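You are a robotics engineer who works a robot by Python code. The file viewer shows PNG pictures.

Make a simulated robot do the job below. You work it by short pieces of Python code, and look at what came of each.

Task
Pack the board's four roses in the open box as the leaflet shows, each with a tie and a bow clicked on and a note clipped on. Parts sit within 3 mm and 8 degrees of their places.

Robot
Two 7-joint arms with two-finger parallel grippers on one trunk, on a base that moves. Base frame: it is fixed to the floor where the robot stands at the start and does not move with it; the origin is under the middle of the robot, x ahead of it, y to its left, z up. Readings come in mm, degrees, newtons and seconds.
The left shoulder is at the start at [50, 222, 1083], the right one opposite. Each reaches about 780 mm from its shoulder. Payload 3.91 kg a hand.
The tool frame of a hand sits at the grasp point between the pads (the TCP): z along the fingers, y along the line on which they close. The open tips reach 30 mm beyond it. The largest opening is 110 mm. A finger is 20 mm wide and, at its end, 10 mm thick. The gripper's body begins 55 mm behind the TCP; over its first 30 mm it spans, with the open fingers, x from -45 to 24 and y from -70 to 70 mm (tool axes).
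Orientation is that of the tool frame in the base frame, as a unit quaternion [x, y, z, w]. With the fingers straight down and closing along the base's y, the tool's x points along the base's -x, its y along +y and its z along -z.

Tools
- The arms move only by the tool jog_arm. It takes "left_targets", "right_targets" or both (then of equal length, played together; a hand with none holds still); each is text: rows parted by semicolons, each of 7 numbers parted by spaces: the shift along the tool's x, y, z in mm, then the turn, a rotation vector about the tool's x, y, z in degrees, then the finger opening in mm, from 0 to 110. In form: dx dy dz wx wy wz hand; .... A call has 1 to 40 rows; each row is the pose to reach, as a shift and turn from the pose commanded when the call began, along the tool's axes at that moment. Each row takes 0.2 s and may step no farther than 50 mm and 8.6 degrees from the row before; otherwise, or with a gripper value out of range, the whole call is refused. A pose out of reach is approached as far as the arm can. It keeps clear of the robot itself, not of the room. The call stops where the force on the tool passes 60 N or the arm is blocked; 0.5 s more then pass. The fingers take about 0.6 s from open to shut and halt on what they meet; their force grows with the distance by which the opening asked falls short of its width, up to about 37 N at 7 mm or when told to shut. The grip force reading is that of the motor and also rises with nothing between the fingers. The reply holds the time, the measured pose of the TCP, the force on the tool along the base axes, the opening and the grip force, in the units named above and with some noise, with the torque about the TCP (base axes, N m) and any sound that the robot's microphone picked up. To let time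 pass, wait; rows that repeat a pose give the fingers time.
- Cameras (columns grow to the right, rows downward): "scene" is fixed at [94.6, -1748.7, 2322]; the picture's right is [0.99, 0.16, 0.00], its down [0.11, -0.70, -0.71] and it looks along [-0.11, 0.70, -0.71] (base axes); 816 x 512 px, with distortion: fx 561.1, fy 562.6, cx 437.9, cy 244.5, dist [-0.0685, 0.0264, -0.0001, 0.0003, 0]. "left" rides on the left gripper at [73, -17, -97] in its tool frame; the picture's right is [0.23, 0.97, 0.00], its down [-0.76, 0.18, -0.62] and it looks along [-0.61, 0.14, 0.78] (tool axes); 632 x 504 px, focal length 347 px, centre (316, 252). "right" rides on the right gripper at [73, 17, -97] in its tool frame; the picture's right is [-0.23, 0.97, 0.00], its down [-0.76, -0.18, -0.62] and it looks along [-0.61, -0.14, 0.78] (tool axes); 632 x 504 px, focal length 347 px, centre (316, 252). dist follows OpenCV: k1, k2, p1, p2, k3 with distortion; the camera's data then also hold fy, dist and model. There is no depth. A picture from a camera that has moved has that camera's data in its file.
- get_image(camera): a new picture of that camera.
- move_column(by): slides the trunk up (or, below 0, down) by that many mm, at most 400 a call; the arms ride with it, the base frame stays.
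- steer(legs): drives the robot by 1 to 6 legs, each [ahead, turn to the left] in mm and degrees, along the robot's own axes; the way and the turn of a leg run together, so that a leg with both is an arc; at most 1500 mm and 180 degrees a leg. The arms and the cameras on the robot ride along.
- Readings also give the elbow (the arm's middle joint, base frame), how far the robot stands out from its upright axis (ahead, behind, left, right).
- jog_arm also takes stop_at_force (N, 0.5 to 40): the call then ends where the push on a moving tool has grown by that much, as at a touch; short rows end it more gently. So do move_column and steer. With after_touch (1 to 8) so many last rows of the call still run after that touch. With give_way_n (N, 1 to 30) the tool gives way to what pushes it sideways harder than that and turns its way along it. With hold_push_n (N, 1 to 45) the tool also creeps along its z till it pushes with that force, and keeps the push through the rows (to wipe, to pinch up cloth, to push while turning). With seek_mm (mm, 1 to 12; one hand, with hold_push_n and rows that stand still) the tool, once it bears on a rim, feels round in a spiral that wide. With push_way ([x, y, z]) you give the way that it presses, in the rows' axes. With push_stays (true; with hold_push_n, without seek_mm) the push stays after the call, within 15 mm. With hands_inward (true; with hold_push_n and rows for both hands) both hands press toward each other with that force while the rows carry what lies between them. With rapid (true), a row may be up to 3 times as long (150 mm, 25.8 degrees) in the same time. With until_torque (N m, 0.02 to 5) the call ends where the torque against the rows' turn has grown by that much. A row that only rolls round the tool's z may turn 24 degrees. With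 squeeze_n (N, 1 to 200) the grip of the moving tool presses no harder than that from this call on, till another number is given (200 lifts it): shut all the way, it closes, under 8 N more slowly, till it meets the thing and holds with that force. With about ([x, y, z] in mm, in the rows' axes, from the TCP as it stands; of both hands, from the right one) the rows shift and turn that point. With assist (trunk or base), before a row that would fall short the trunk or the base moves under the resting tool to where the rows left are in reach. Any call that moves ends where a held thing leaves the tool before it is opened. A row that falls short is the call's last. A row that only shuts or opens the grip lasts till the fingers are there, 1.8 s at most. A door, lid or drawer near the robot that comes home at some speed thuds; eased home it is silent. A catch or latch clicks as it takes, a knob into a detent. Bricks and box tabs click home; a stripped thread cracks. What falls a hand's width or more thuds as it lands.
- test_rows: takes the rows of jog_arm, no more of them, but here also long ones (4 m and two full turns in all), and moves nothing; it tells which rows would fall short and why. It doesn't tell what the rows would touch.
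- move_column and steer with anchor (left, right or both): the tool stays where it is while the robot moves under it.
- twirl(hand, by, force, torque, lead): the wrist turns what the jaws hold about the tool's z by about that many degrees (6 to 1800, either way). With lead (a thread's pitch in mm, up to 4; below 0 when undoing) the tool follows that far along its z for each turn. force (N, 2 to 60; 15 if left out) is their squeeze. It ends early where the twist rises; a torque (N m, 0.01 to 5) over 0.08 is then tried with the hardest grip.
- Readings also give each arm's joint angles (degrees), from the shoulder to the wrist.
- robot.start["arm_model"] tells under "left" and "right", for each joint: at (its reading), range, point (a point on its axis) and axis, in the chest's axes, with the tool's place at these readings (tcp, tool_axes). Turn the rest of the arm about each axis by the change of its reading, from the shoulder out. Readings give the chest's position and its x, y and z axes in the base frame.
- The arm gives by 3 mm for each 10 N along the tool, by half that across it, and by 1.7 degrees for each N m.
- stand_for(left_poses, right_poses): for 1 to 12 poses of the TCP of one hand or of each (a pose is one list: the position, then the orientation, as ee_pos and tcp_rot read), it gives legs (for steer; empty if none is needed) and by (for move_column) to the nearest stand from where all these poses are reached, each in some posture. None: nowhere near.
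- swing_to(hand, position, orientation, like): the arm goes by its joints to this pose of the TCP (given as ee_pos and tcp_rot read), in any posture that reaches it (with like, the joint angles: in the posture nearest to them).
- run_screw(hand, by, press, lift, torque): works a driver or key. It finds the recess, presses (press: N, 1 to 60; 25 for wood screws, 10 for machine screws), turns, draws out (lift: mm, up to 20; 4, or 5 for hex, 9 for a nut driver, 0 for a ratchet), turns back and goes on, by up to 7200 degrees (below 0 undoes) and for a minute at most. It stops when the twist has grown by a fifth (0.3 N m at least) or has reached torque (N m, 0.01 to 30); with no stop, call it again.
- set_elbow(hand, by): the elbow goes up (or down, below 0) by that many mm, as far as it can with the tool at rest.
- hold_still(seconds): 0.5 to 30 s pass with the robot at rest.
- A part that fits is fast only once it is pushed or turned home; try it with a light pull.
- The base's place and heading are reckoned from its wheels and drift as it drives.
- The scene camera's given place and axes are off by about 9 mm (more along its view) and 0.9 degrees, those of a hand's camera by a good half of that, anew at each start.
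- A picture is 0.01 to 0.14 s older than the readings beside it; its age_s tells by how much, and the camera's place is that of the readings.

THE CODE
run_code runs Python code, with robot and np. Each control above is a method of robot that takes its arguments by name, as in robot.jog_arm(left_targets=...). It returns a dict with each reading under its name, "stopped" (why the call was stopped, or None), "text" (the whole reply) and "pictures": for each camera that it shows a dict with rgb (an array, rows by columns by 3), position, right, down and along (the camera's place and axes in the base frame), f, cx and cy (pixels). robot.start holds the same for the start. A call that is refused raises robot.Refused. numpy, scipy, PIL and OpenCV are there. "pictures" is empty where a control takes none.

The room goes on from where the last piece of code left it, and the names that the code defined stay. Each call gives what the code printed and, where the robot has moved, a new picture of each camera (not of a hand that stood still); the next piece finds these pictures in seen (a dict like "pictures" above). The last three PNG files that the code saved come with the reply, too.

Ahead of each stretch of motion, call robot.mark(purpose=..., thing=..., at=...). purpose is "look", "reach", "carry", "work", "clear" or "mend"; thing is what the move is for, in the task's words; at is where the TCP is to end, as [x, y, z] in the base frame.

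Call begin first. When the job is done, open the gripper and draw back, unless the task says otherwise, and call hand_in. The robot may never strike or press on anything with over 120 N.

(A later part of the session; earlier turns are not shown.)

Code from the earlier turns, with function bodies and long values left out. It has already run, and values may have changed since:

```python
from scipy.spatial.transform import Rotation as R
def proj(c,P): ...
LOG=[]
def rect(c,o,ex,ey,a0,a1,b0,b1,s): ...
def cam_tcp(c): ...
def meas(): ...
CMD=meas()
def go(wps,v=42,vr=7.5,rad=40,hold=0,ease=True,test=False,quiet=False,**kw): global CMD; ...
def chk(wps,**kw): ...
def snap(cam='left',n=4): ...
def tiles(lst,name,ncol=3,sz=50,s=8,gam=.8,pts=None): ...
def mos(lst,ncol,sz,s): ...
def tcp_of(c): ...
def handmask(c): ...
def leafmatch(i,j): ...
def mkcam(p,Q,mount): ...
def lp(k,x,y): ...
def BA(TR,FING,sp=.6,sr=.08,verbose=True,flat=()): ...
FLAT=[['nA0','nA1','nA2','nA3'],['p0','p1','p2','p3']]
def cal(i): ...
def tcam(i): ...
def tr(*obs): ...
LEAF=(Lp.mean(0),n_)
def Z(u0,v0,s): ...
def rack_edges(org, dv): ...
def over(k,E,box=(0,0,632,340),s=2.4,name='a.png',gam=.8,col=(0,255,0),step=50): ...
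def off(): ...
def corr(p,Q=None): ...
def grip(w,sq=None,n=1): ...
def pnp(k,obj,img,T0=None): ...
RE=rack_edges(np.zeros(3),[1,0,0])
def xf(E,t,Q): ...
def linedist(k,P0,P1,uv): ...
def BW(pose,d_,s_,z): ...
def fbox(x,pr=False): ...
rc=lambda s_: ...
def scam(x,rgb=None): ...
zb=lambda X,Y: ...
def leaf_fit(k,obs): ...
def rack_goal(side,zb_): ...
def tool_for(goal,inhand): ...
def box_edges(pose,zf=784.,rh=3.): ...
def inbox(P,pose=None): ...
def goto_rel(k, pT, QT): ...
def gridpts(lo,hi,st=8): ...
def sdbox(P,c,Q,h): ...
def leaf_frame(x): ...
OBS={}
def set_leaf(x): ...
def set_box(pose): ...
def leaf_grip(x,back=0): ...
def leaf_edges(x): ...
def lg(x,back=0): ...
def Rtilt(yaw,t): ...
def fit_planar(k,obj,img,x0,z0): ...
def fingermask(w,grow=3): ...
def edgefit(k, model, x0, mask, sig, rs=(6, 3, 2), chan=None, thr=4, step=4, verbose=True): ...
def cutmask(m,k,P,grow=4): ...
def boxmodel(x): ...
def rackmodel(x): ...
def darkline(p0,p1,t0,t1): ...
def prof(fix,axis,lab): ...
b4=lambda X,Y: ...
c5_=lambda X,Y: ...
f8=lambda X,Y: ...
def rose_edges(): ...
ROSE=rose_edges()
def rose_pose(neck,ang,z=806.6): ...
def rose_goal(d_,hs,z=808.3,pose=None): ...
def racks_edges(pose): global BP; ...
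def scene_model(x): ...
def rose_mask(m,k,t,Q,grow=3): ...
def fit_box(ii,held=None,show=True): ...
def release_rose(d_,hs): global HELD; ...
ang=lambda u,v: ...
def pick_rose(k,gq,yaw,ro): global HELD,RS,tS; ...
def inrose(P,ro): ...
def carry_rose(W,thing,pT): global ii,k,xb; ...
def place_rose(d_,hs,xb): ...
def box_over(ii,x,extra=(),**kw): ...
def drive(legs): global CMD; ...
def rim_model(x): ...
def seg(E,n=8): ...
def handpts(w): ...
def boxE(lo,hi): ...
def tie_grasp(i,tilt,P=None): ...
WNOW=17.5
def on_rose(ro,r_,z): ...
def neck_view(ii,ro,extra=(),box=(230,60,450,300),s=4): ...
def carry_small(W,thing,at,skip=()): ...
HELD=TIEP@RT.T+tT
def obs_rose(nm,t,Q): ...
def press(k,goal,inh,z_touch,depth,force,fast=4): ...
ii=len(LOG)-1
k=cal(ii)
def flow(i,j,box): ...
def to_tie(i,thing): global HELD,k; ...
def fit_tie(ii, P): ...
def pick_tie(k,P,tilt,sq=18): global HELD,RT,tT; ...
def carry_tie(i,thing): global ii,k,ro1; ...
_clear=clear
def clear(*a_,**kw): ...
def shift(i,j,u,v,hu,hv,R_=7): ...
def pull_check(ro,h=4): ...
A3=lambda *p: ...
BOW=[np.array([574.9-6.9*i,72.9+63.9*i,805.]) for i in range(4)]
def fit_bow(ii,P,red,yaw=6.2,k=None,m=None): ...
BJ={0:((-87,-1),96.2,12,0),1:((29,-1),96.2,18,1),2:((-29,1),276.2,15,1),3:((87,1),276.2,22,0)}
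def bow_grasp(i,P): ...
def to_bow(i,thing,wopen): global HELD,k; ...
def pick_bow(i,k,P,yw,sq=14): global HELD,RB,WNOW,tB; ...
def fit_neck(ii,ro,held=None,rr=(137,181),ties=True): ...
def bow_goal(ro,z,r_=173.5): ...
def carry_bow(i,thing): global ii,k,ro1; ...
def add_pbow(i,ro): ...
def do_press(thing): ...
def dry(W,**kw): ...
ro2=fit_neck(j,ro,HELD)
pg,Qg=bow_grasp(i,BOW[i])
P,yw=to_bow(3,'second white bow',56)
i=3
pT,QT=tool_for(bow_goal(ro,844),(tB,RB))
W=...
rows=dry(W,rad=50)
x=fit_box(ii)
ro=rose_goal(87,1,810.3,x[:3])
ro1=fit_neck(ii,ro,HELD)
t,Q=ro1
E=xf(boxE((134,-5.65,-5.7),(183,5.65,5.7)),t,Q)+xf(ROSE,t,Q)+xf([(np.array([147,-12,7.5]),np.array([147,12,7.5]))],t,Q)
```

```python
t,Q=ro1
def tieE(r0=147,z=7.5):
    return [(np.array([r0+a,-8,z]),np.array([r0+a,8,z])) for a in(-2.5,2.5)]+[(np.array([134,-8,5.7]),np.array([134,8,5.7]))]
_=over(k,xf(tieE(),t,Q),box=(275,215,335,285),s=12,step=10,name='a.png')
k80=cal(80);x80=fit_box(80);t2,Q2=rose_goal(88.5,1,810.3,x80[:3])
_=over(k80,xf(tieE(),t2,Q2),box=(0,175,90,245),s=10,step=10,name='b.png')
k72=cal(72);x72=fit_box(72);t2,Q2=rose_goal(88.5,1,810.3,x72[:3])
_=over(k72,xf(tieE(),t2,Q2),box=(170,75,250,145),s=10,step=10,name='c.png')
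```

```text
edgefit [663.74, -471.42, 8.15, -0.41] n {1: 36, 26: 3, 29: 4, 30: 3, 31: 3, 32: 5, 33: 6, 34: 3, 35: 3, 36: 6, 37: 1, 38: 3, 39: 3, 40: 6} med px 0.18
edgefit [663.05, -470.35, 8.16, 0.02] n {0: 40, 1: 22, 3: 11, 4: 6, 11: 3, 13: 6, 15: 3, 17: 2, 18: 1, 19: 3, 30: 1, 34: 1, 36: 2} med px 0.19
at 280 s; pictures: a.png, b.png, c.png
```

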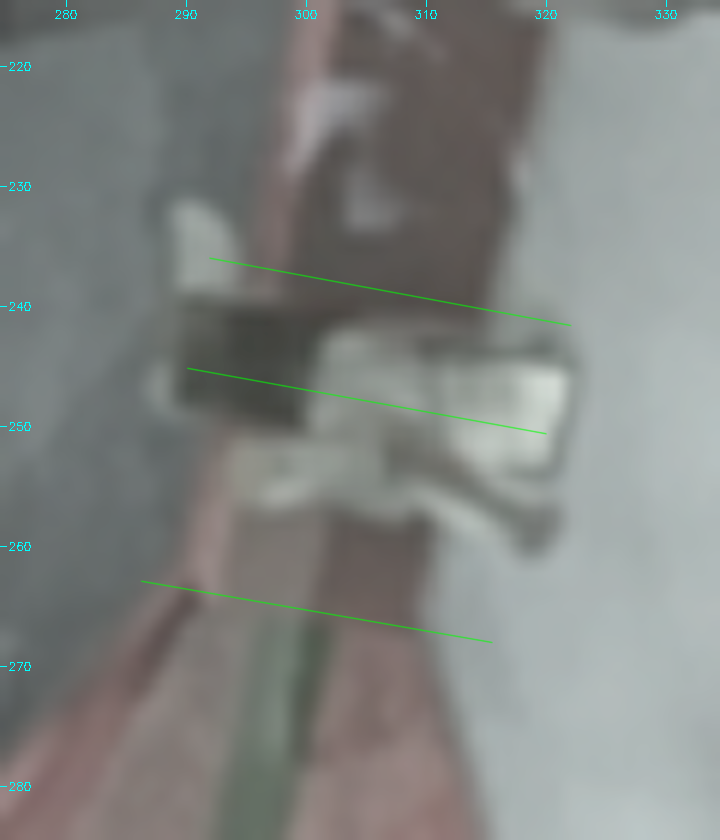

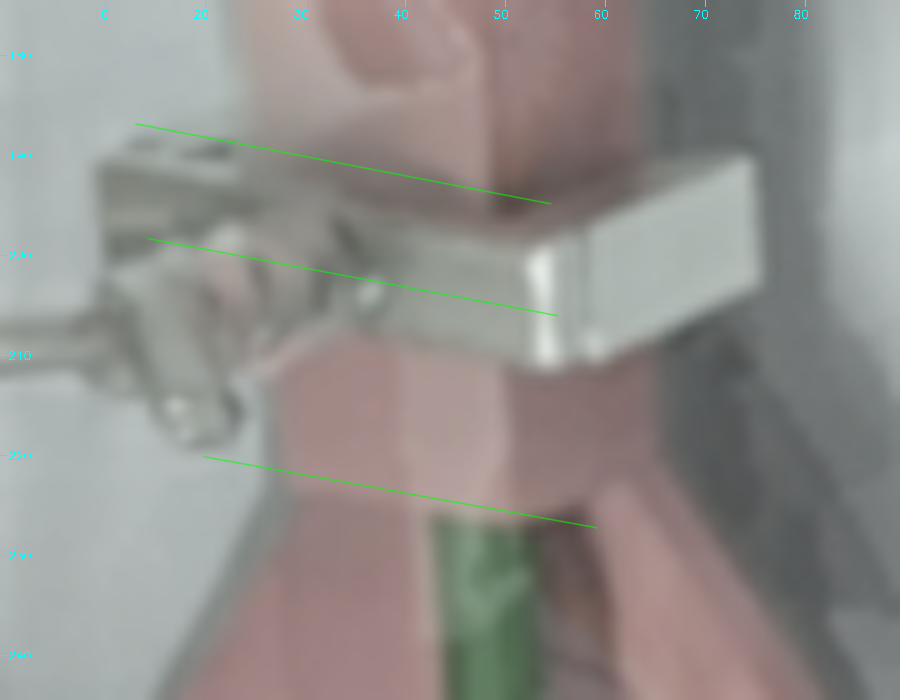

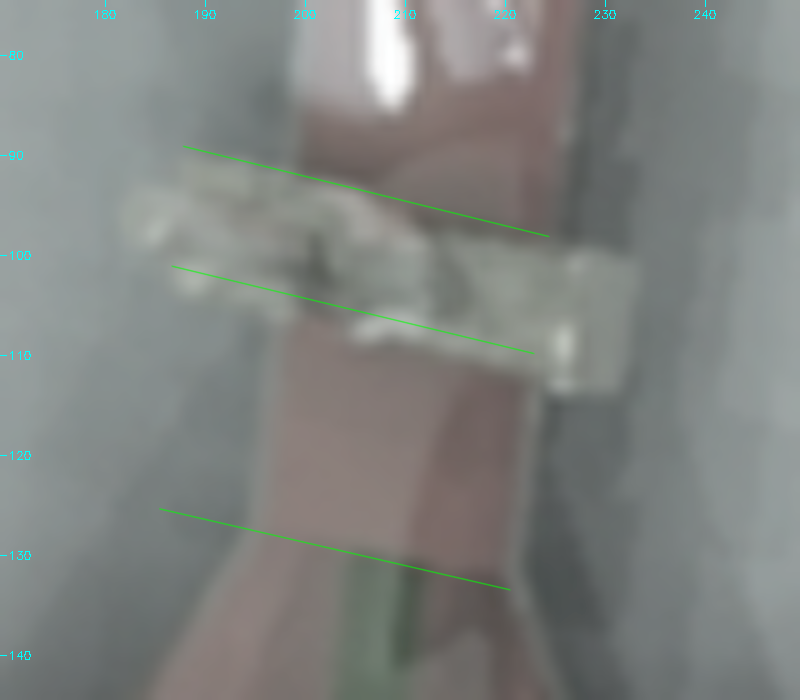

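```python
r=do_press('white bow onto the far pink rose')
```

```text
shift [  0.6   0.6 -23.2]
t 281.8 stop None | p [ 753.8 -477.7  848.3] yaw 98.3 z [0.056, -0.368, -0.928] | F [0.0, 1.2, 4.6] T [-0.02, 0.01, -0.06] w 49.4 g 11.5 | q [75.0, 6.3, -69.2, 44.9, -107.2, 71.6, -19.0] elb [598.2, -159.5, 1020.1] base [187.2, -208.3, -28.5]
    left joints allow a turn about the tool's z of: [150.0, -190.0] / heard: snap / stops so far: 1
    cmd [ 753.4 -476.3  846.5] meas-cmd [ 0.9 -1.3  1.8] [-0.18, 0.15, -0.29]
snap 85
part at [ 88.5 -29.4 821.4]
    cmd [ 753.4 -476.3  851.5] meas-cmd [ 0.1 -1.7 -1.3] [-0.03, 0.1, -0.28]
F [-0.5, -0.8, 0.3]
snap 86
   stem (np.int64(340), np.int64(124)) moved [ 2.1 -4.9] if it stayed behind [-1.4  0.5]
   next rose (np.int64(184), np.int64(221)) moved [ 0.7 -1.4] if it stayed behind [ 2.5 -1.8]
   next rose (np.int64(426), np.int64(269)) moved [-1. -2.] if it stayed behind [-3.1 -2.7]
    cmd [ 753.4 -476.2  847.1] meas-cmd [-0.1 -1.9  0.4] [-0.14, 0.14, -0.27]
at 284 s; pictures: scene, left
```

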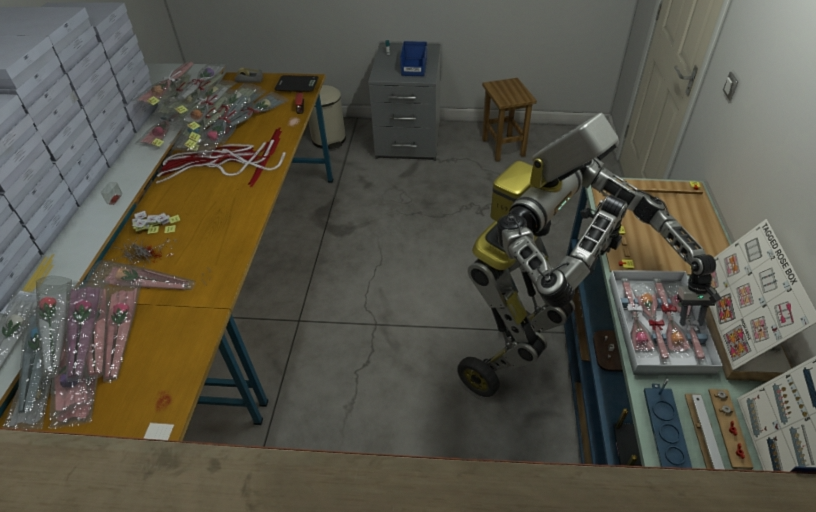

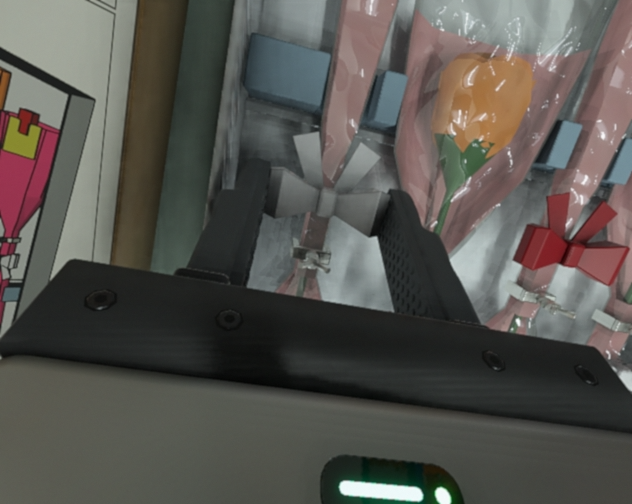

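```python
for uv in ((310,258),(303,282),(318,235)):print(uv,shift(85,86,*uv,12,10))
a=cal(85)['rgb'][40:300,260:400];b=cal(86)['rgb'][40:300,260:400]
import cv2
im=cv2.resize(np.hstack([a,b]),None,fx=4,fy=4,interpolation=cv2.INTER_CUBIC)
from PIL import Image
Image.fromarray(im).save('a.png')
c=snap();j=len(LOG)-1;x=fit_box(j);ro=rose_goal(87,1,810.3,x[:3]);ro2=fit_neck(j,ro,HELD);print(ro2[0]-ro[0])
```

```text
(310, 258) [ 2.2 -3.7]
(303, 282) [ 1.7 -3.7]
(318, 235) [ 1.9 -4.9]
snap 87
edgefit [663.2, -471.38, 8.14, 0.26] n {0: 21, 22: 11, 23: 12, 24: 3, 25: 5, 26: 2, 27: 3, 28: 6, 30: 2, 31: 1, 32: 6} med px 0.23
edgefit [1.64, -0.21, -0.04, -0.34] n {0: 4, 1: 5, 2: 9, 3: 10} med px 0.15
[2.2 0.3 0. ]
at 284 s; pictures: a.png
```

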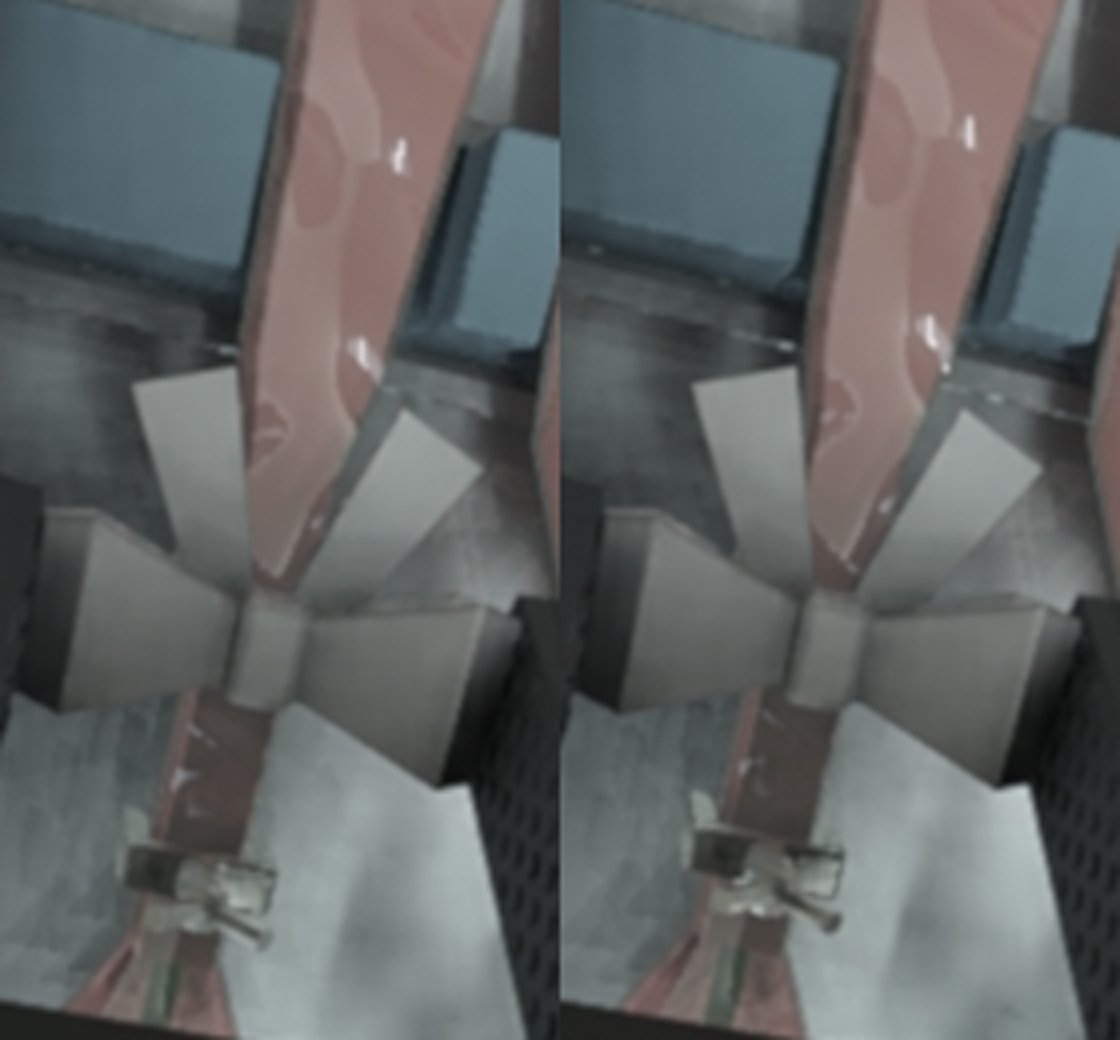

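```python
for uv in ((312,254),(305,278),(342,119)):print(uv,shift(86,87,*uv,12,10))
print('racks',shift(86,87,385,100,16,10),shift(86,87,270,90,16,10))
def lenview(j,row,x=None,half=32,sc=8,rc=150,dd=0):
    kj=cal(j);x=fit_box(j) if x is None else x;t,Q=rose_goal(row[0]+dd,row[1],810.3,x[:3])
    u,v=proj(kj,t+Q@[rc,0,5])[0].round().astype(int)
    E=[(np.array([134+a,-8 if a==0 else -3,5.7]),np.array([134+a,8 if a==0 else 3,5.7])) for a in(-3,0,3)]+[(np.array([120,0,5.7]),np.array([140,0,5.7]))]
    over(kj,xf(E,t,Q),box=(u-half,v-half,u+half,v+half),s=sc,step=10,name='t.png');return np.array(Image.open('t.png').convert('RGB'))
x=fit_box(87)
ims=[lenview(87,(87,1),x,rc=138),lenview(87,(-29,1),x,rc=138),lenview(81,(-29,1),rc=138),lenview(81,(29,-1),rc=138),lenview(74,(-87,-1),rc=138),lenview(74,(29,-1),rc=138)]
print([i.shape for i in ims])
Image.fromarray(np.vstack([np.hstack(ims[:3]),np.hstack(ims[3:])])).save('a.png')
import os;os.remove('t.png')
```

```text
(312, 254) [ 0. -0.]
(305, 278) [-0.   0.2]
(342, 119) [-0. -0.]
racks [0.1 6.3] [-1.  -0.8]
edgefit [663.2, -471.38, 8.14, 0.26] n {0: 21, 22: 11, 23: 12, 24: 3, 25: 5, 26: 2, 27: 3, 28: 6, 30: 2, 31: 1, 32: 6} med px 0.23
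edgefit [663.26, -471.19, 8.11, -0.08] n {1: 36, 26: 3, 28: 1, 29: 4, 30: 3, 31: 3, 32: 2, 33: 6, 34: 3, 35: 3, 36: 6, 38: 3, 39: 3, 40: 6} med px 0.18
edgefit [663.26, -471.19, 8.11, -0.08] n {1: 36, 26: 3, 28: 1, 29: 4, 30: 3, 31: 3, 32: 2, 33: 6, 34: 3, 35: 3, 36: 6, 38: 3, 39: 3, 40: 6} med px 0.18
edgefit [663.23, -470.15, 8.12, -0.01] n {0: 38, 1: 6, 3: 12, 4: 4, 5: 3, 11: 3, 15: 2, 17: 2, 19: 3, 21: 4, 34: 1} med px 0.19
edgefit [663.23, -470.15, 8.12, -0.01] n {0: 38, 1: 6, 3: 12, 4: 4, 5: 3, 11: 3, 15: 2, 17: 2, 19: 3, 21: 4, 34: 1} med px 0.19
[(512, 512, 3), (512, 512, 3), (512, 512, 3), (512, 512, 3), (512, 512, 3), (512, 512, 3)]
at 284 s; pictures: a.png
```

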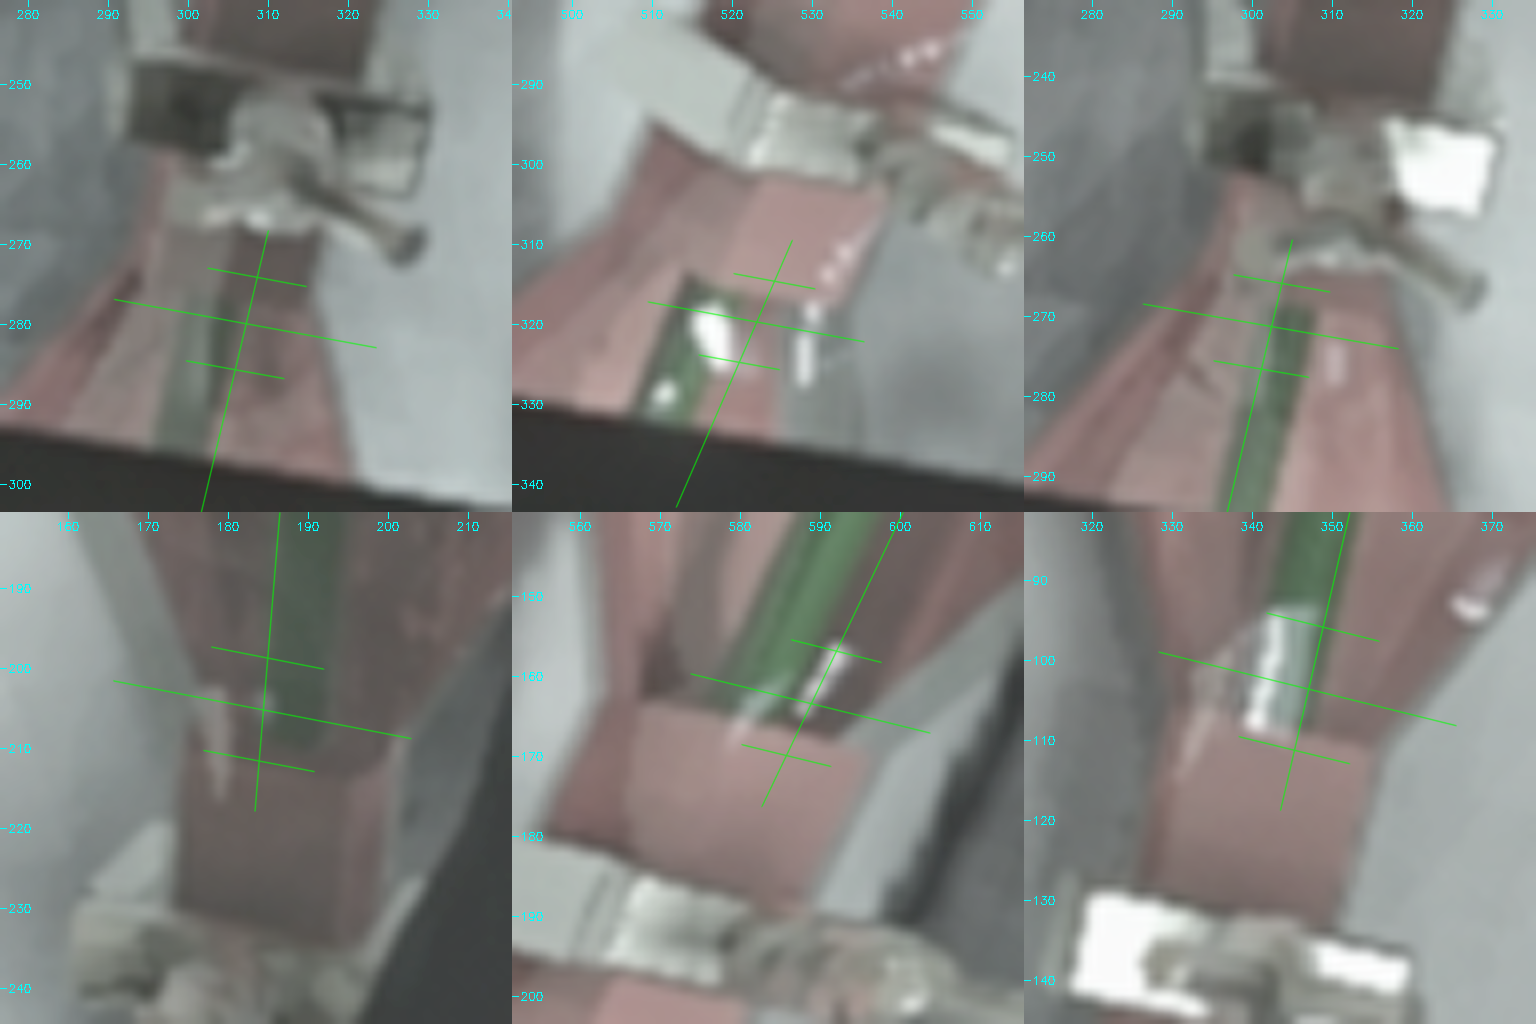

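```python
for e in RE: print(np.round(e[0],1),np.round(e[1],1))
print(rack_goal(1,782.5),rack_goal(-1,782.5))
print(ROSE)
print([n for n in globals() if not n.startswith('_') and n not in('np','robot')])
```

```text
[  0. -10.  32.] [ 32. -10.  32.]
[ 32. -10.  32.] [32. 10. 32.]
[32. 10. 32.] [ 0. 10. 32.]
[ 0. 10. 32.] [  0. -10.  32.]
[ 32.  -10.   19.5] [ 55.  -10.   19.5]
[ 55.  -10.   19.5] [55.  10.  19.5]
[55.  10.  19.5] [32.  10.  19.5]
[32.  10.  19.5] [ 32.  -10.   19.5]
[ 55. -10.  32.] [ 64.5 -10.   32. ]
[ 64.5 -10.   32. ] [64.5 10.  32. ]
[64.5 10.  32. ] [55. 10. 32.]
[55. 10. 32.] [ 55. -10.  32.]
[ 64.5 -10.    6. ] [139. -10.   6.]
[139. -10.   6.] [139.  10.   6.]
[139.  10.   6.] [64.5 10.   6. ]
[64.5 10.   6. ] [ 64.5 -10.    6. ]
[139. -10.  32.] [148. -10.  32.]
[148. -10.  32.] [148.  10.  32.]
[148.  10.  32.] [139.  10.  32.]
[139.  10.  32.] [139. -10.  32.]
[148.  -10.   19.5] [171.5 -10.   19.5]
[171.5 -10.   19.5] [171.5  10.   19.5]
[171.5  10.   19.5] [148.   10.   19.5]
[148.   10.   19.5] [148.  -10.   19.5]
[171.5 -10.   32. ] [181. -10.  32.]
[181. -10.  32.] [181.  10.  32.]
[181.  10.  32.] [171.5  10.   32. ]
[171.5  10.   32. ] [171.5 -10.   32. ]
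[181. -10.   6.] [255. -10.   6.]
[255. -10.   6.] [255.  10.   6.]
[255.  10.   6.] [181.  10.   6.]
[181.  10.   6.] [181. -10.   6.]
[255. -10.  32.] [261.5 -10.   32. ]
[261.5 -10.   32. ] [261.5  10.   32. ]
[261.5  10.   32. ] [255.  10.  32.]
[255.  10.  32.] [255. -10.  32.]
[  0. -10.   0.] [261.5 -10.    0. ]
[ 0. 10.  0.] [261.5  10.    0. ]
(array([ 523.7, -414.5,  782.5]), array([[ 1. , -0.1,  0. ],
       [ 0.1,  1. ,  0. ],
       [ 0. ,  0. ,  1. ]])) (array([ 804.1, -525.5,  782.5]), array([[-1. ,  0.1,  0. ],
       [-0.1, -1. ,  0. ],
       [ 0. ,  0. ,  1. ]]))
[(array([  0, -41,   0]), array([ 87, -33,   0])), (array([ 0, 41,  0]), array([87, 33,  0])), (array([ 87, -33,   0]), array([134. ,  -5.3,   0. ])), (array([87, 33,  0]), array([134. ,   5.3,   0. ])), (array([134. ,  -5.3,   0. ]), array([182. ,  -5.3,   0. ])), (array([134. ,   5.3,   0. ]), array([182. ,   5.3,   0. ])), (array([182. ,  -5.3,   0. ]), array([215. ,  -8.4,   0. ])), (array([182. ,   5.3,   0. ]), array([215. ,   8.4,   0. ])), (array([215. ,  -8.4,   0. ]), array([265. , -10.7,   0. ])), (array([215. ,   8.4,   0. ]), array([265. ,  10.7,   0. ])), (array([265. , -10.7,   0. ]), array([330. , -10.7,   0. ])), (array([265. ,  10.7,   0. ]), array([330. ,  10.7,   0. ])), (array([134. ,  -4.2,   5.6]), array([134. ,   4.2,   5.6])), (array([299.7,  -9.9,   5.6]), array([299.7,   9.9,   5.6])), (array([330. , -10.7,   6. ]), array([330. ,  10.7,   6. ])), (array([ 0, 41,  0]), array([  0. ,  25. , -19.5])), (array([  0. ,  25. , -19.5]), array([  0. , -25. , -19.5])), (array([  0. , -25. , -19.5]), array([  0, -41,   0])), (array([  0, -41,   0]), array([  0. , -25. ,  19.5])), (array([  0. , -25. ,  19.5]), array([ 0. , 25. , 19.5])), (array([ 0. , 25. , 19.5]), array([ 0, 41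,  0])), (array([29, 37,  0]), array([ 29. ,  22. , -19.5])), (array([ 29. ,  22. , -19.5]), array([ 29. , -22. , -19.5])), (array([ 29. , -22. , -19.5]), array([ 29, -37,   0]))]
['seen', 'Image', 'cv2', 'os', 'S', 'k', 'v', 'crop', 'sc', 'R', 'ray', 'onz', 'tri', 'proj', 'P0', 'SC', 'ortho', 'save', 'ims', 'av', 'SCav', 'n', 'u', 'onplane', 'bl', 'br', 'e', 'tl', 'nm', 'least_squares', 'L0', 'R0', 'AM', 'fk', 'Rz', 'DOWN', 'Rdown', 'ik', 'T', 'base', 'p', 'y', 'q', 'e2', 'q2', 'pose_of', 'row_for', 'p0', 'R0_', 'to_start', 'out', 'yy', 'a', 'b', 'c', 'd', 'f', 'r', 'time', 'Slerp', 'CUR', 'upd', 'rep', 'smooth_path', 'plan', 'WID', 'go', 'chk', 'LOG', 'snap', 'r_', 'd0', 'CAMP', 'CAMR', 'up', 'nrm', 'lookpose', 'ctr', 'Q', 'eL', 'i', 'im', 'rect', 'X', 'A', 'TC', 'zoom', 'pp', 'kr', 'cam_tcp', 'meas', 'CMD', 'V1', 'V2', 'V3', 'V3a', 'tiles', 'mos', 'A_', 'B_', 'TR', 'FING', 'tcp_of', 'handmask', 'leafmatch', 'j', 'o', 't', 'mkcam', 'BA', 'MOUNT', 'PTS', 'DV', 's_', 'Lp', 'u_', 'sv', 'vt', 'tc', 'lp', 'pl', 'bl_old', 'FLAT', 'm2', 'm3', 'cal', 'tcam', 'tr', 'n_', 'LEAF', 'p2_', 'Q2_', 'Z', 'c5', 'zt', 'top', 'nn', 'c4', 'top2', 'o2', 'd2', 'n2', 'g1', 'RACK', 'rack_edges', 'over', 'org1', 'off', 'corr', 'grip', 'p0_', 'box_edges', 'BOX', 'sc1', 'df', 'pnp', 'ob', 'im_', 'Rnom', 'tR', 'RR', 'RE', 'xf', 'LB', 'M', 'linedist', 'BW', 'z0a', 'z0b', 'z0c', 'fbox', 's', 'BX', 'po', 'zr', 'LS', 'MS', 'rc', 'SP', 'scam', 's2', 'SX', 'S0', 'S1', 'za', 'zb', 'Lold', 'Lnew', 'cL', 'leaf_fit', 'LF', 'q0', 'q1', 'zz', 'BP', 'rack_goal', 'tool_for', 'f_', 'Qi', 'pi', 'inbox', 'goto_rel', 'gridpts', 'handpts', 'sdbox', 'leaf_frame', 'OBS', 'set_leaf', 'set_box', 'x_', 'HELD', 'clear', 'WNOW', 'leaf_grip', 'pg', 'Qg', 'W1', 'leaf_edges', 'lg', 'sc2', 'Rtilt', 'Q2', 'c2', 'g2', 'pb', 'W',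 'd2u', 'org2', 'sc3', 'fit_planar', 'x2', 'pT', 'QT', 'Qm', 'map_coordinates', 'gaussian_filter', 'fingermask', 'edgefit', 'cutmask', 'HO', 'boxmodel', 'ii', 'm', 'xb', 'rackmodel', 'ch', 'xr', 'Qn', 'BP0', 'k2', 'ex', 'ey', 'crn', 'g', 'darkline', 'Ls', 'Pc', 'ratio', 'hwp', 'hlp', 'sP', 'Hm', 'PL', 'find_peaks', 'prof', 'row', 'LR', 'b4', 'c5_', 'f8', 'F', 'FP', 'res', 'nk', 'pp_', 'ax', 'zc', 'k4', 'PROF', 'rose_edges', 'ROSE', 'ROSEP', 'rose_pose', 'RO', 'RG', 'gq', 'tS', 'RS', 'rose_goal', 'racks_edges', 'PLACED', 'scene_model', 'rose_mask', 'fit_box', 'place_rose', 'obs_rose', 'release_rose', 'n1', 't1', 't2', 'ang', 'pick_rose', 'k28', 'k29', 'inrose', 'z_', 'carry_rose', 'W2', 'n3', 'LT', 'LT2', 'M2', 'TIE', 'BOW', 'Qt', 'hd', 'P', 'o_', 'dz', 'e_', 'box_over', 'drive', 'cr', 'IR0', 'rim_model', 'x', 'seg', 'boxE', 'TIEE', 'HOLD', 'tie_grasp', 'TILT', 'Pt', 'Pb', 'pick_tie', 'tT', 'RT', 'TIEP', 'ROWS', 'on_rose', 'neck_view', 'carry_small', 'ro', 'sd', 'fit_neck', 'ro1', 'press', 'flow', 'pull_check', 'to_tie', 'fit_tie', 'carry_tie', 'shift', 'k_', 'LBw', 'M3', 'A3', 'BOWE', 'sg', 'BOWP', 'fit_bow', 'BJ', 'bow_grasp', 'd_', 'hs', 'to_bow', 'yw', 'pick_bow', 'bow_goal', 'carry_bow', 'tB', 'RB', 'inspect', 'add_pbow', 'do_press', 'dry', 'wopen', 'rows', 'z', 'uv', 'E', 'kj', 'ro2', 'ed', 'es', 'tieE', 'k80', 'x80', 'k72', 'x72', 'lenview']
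at 284 s; pictures: none, as the robot has not moved
```

```python
NOTE={'A':np.array([555,-25.4,794.5]),'B':np.array([575,-208,794.5]),'C':np.array([835,-190,794.5]),'D':np.array([905,315,794.5])}
def views(P,lim=60,maxd=500):
    o=[]
    for j in range(len(LOG)):
        try:kj=cal(j)
        except Exception as e:continue
        if 'tcp' not in kj:continue
        dv=P-kj['position'];zz=dv@kj['along']
        if zz<=0:continue
        u,v=proj(kj,P)[0]
        if 10<u<622 and 10<v<494 and np.linalg.norm(dv)<maxd and fingermask(LOG[j]['w'],2)[int(v),int(u)]>0:
            o.append((j,int(u),int(v),int(np.linalg.norm(dv)),np.round(dv/np.linalg.norm(dv),2).tolist()))
    return o
for n_,P_ in NOTE.items():
    print(n_)
    for o in views(P_,maxd=700):print('  ',o)
print(LOG[42].keys() if isinstance(LOG[42],dict) else LOG[42])
```

```text
A
   (4, 414, 264, 434, [-0.63, 0.27, -0.73])
   (5, 574, 261, 460, [-0.66, -0.43, -0.61])
B
   (4, 559, 146, 411, [-0.61, -0.16, -0.77])
C
   (24, 133, 211, 254, [0.6, -0.27, -0.75])
   (41, 66, 73, 272, [0.26, 0.5, -0.83])
D
dict_keys(['position', 'right', 'down', 'along', 'f', 'cx', 'cy', 'age_s', 'rgb', 'tcp', 'Rt', 'cmd', 'q', 'chest', 'base', 'cam', 'w'])
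at 284 s; pictures: none, as the robot has not moved
```

```python
def cropim(j,u,v,half,s,gam=.8):
    kj=cal(j);over(kj,[],box=(max(0,u-half),max(0,v-half),max(0,u-half)+2*half,max(0,v-half)+2*half),s=s,step=20,name='t.png',gam=gam);im=np.array(Image.open('t.png').convert('RGB'));os.remove('t.png');return im
ims=[cropim(24,133,211,60,6),cropim(41,66,73,60,6),cropim(4,559,146,30,12),cropim(4,414,264,30,12)]
Image.fromarray(np.vstack([np.hstack(ims[:2]),np.hstack(ims[2:])])).save('a.png')
# any other pictures with yellow card pixels
for j in range(len(LOG)):
    rgb=LOG[j]['rgb'].astype(int)
    m=(rgb[...,0]>120)&(rgb[...,1]>120)&(rgb[...,2]<0.55*rgb[...,1])&(abs(rgb[...,0]-rgb[...,1])<25)
    m=cv2.erode(m.astype(np.uint8),np.ones((5,5),np.uint8))
    n,lab,st,cen=cv2.connectedComponentsWithStats(m)
    o=[(int(s[4]),cen_.round().astype(int).tolist()) for s,cen_ in zip(st[1:],cen[1:]) if s[4]>150]
    if o:print(j,LOG[j]['cam'],o)
```

```text
4 left [(1225, [562, 143]), (406, [414, 264])]
5 left [(377, [65, 5]), (718, [575, 260])]
24 left [(833, [133, 201]), (677, [172, 224])]
25 left [(621, [95, 244]), (193, [157, 264])]
26 left [(331, [62, 89]), (159, [27, 247])]
41 left [(2451, [64, 90]), (280, [355, 289])]
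43 left [(581, [328, 5])]
46 left [(385, [56, 40])]
47 left [(309, [6, 21])]
48 left [(419, [10, 24])]
65 left [(2404, [429, 20])]
66 left [(1584, [469, 9])]
84 left [(250, [66, 145])]
85 left [(480, [22, 142])]
86 left [(451, [26, 141])]
87 left [(495, [21, 141])]
at 284 s; pictures: a.png
```

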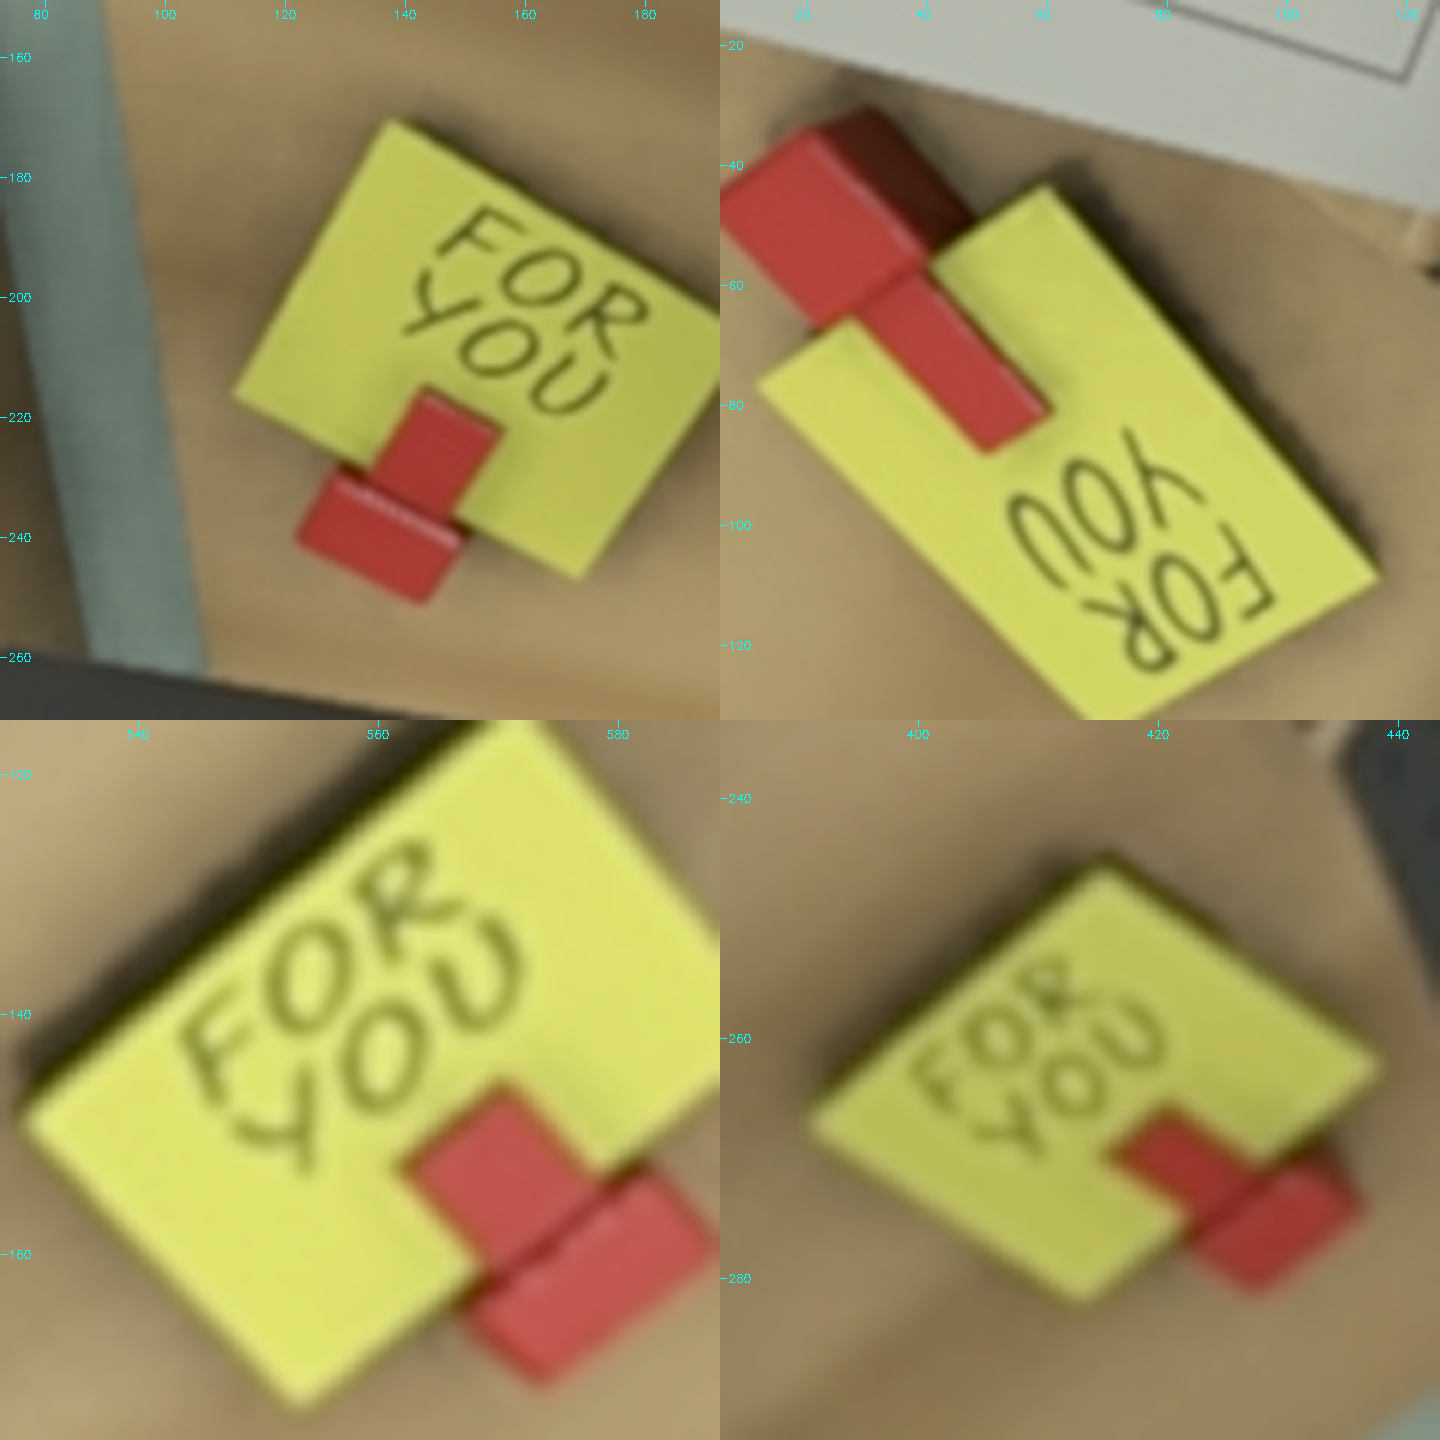

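```python
Image.fromarray(cv2.resize(LOG[5]['rgb'],None,fx=2,fy=2,interpolation=cv2.INTER_CUBIC)).save('a.png')
Image.fromarray(np.vstack([np.hstack([LOG[j]['rgb'] for j in (1,2,3)]),np.hstack([LOG[j]['rgb'] for j in (4,41,65)])])).save('b.png')
print(type(FLAT),getattr(FLAT,'shape',None)); print(type(LEAF),LEAF if not hasattr(LEAF,'shape') else LEAF.shape)
print(os.listdir('.'))
```

```text
<class 'list'> None
<class 'tuple'> (array([ 873.7, -520. ,  892.9]), array([-0.9, -0.1,  0.5]))
['now.json', '.link', '.new', 'a.png', '.mark', 'c.png', '.shown', 'printed.txt', 'pics', 'b.png']
at 284 s; pictures: a.png, b.png
```

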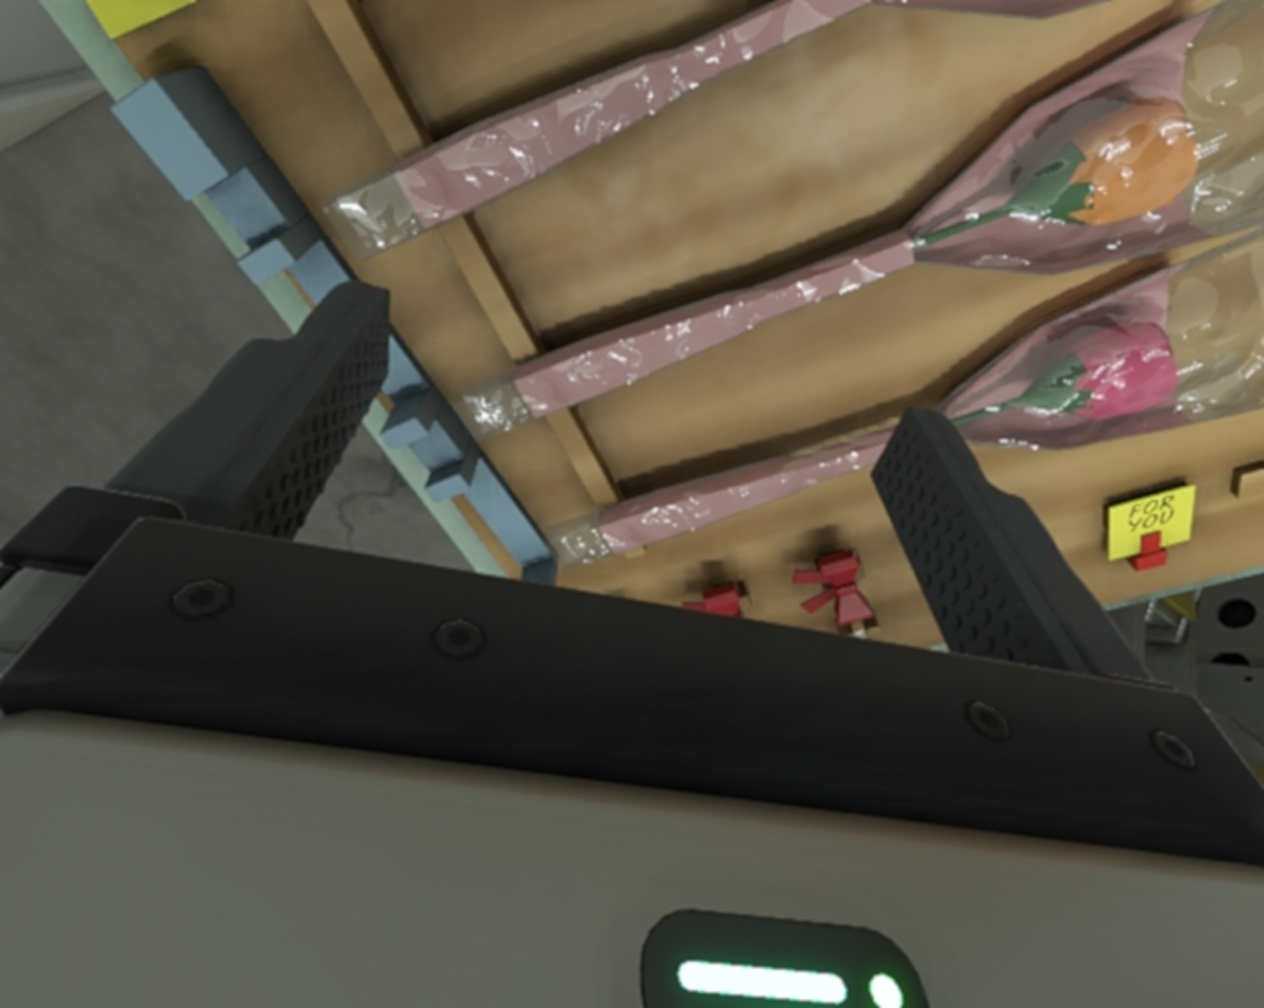

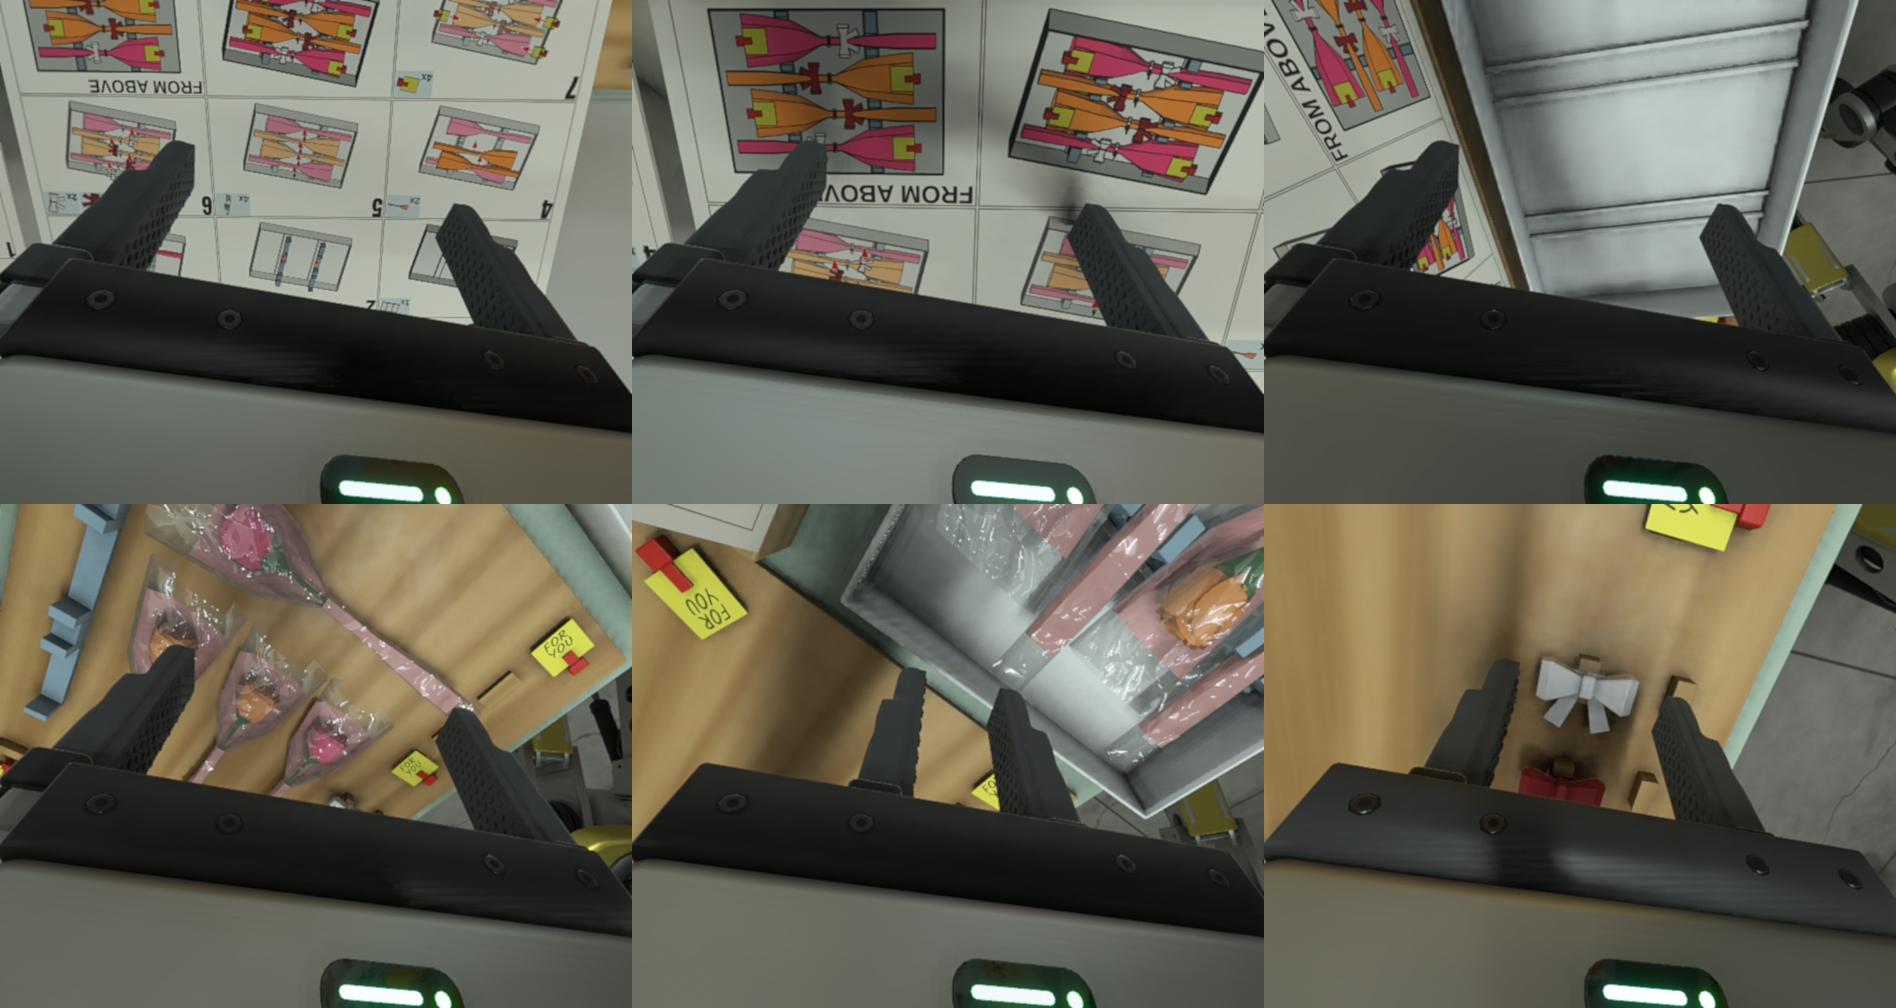

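```python
def cr2(j,box,s,rot=0):
    a=LOG[j]['rgb'][box[1]:box[3],box[0]:box[2]];a=cv2.resize(a,None,fx=s,fy=s,interpolation=cv2.INTER_CUBIC)
    a=(255*(a/255.)**.75).astype(np.uint8)
    return np.rot90(a,rot)
Image.fromarray(cr2(1,(385,0,585,105),7,2)).save('a.png')
Image.fromarray(cr2(2,(370,0,632,200),5,2)).save('b.png')
ims=[cv2.resize(LOG[j]['rgb'],None,fx=.5,fy=.5,interpolation=cv2.INTER_AREA)[:180] for j in range(6,42)]
Image.fromarray(np.vstack([np.hstack(ims[i:i+6]) for i in range(0,36,6)])).save('c.png')
```

```text
Traceback (most recent call last):
  File "code119", line 8, in <module>
    Image.fromarray(np.vstack([np.hstack(ims[i:i+6]) for i in range(0,36,6)])).save('c.png')
                    ~~~~~~~~~^^^^^^^^^^^^^^^^^^^^^^^^^^^^^^^^^^^^^^^^^^^^^^^^
ValueError: all the input array dimensions except for the concatenation axis must match exactly, but along dimension 1, the array at index 0 has size 1988 and the array at index 3 has size 1896
at 284 s; pictures: a.png, b.png
```

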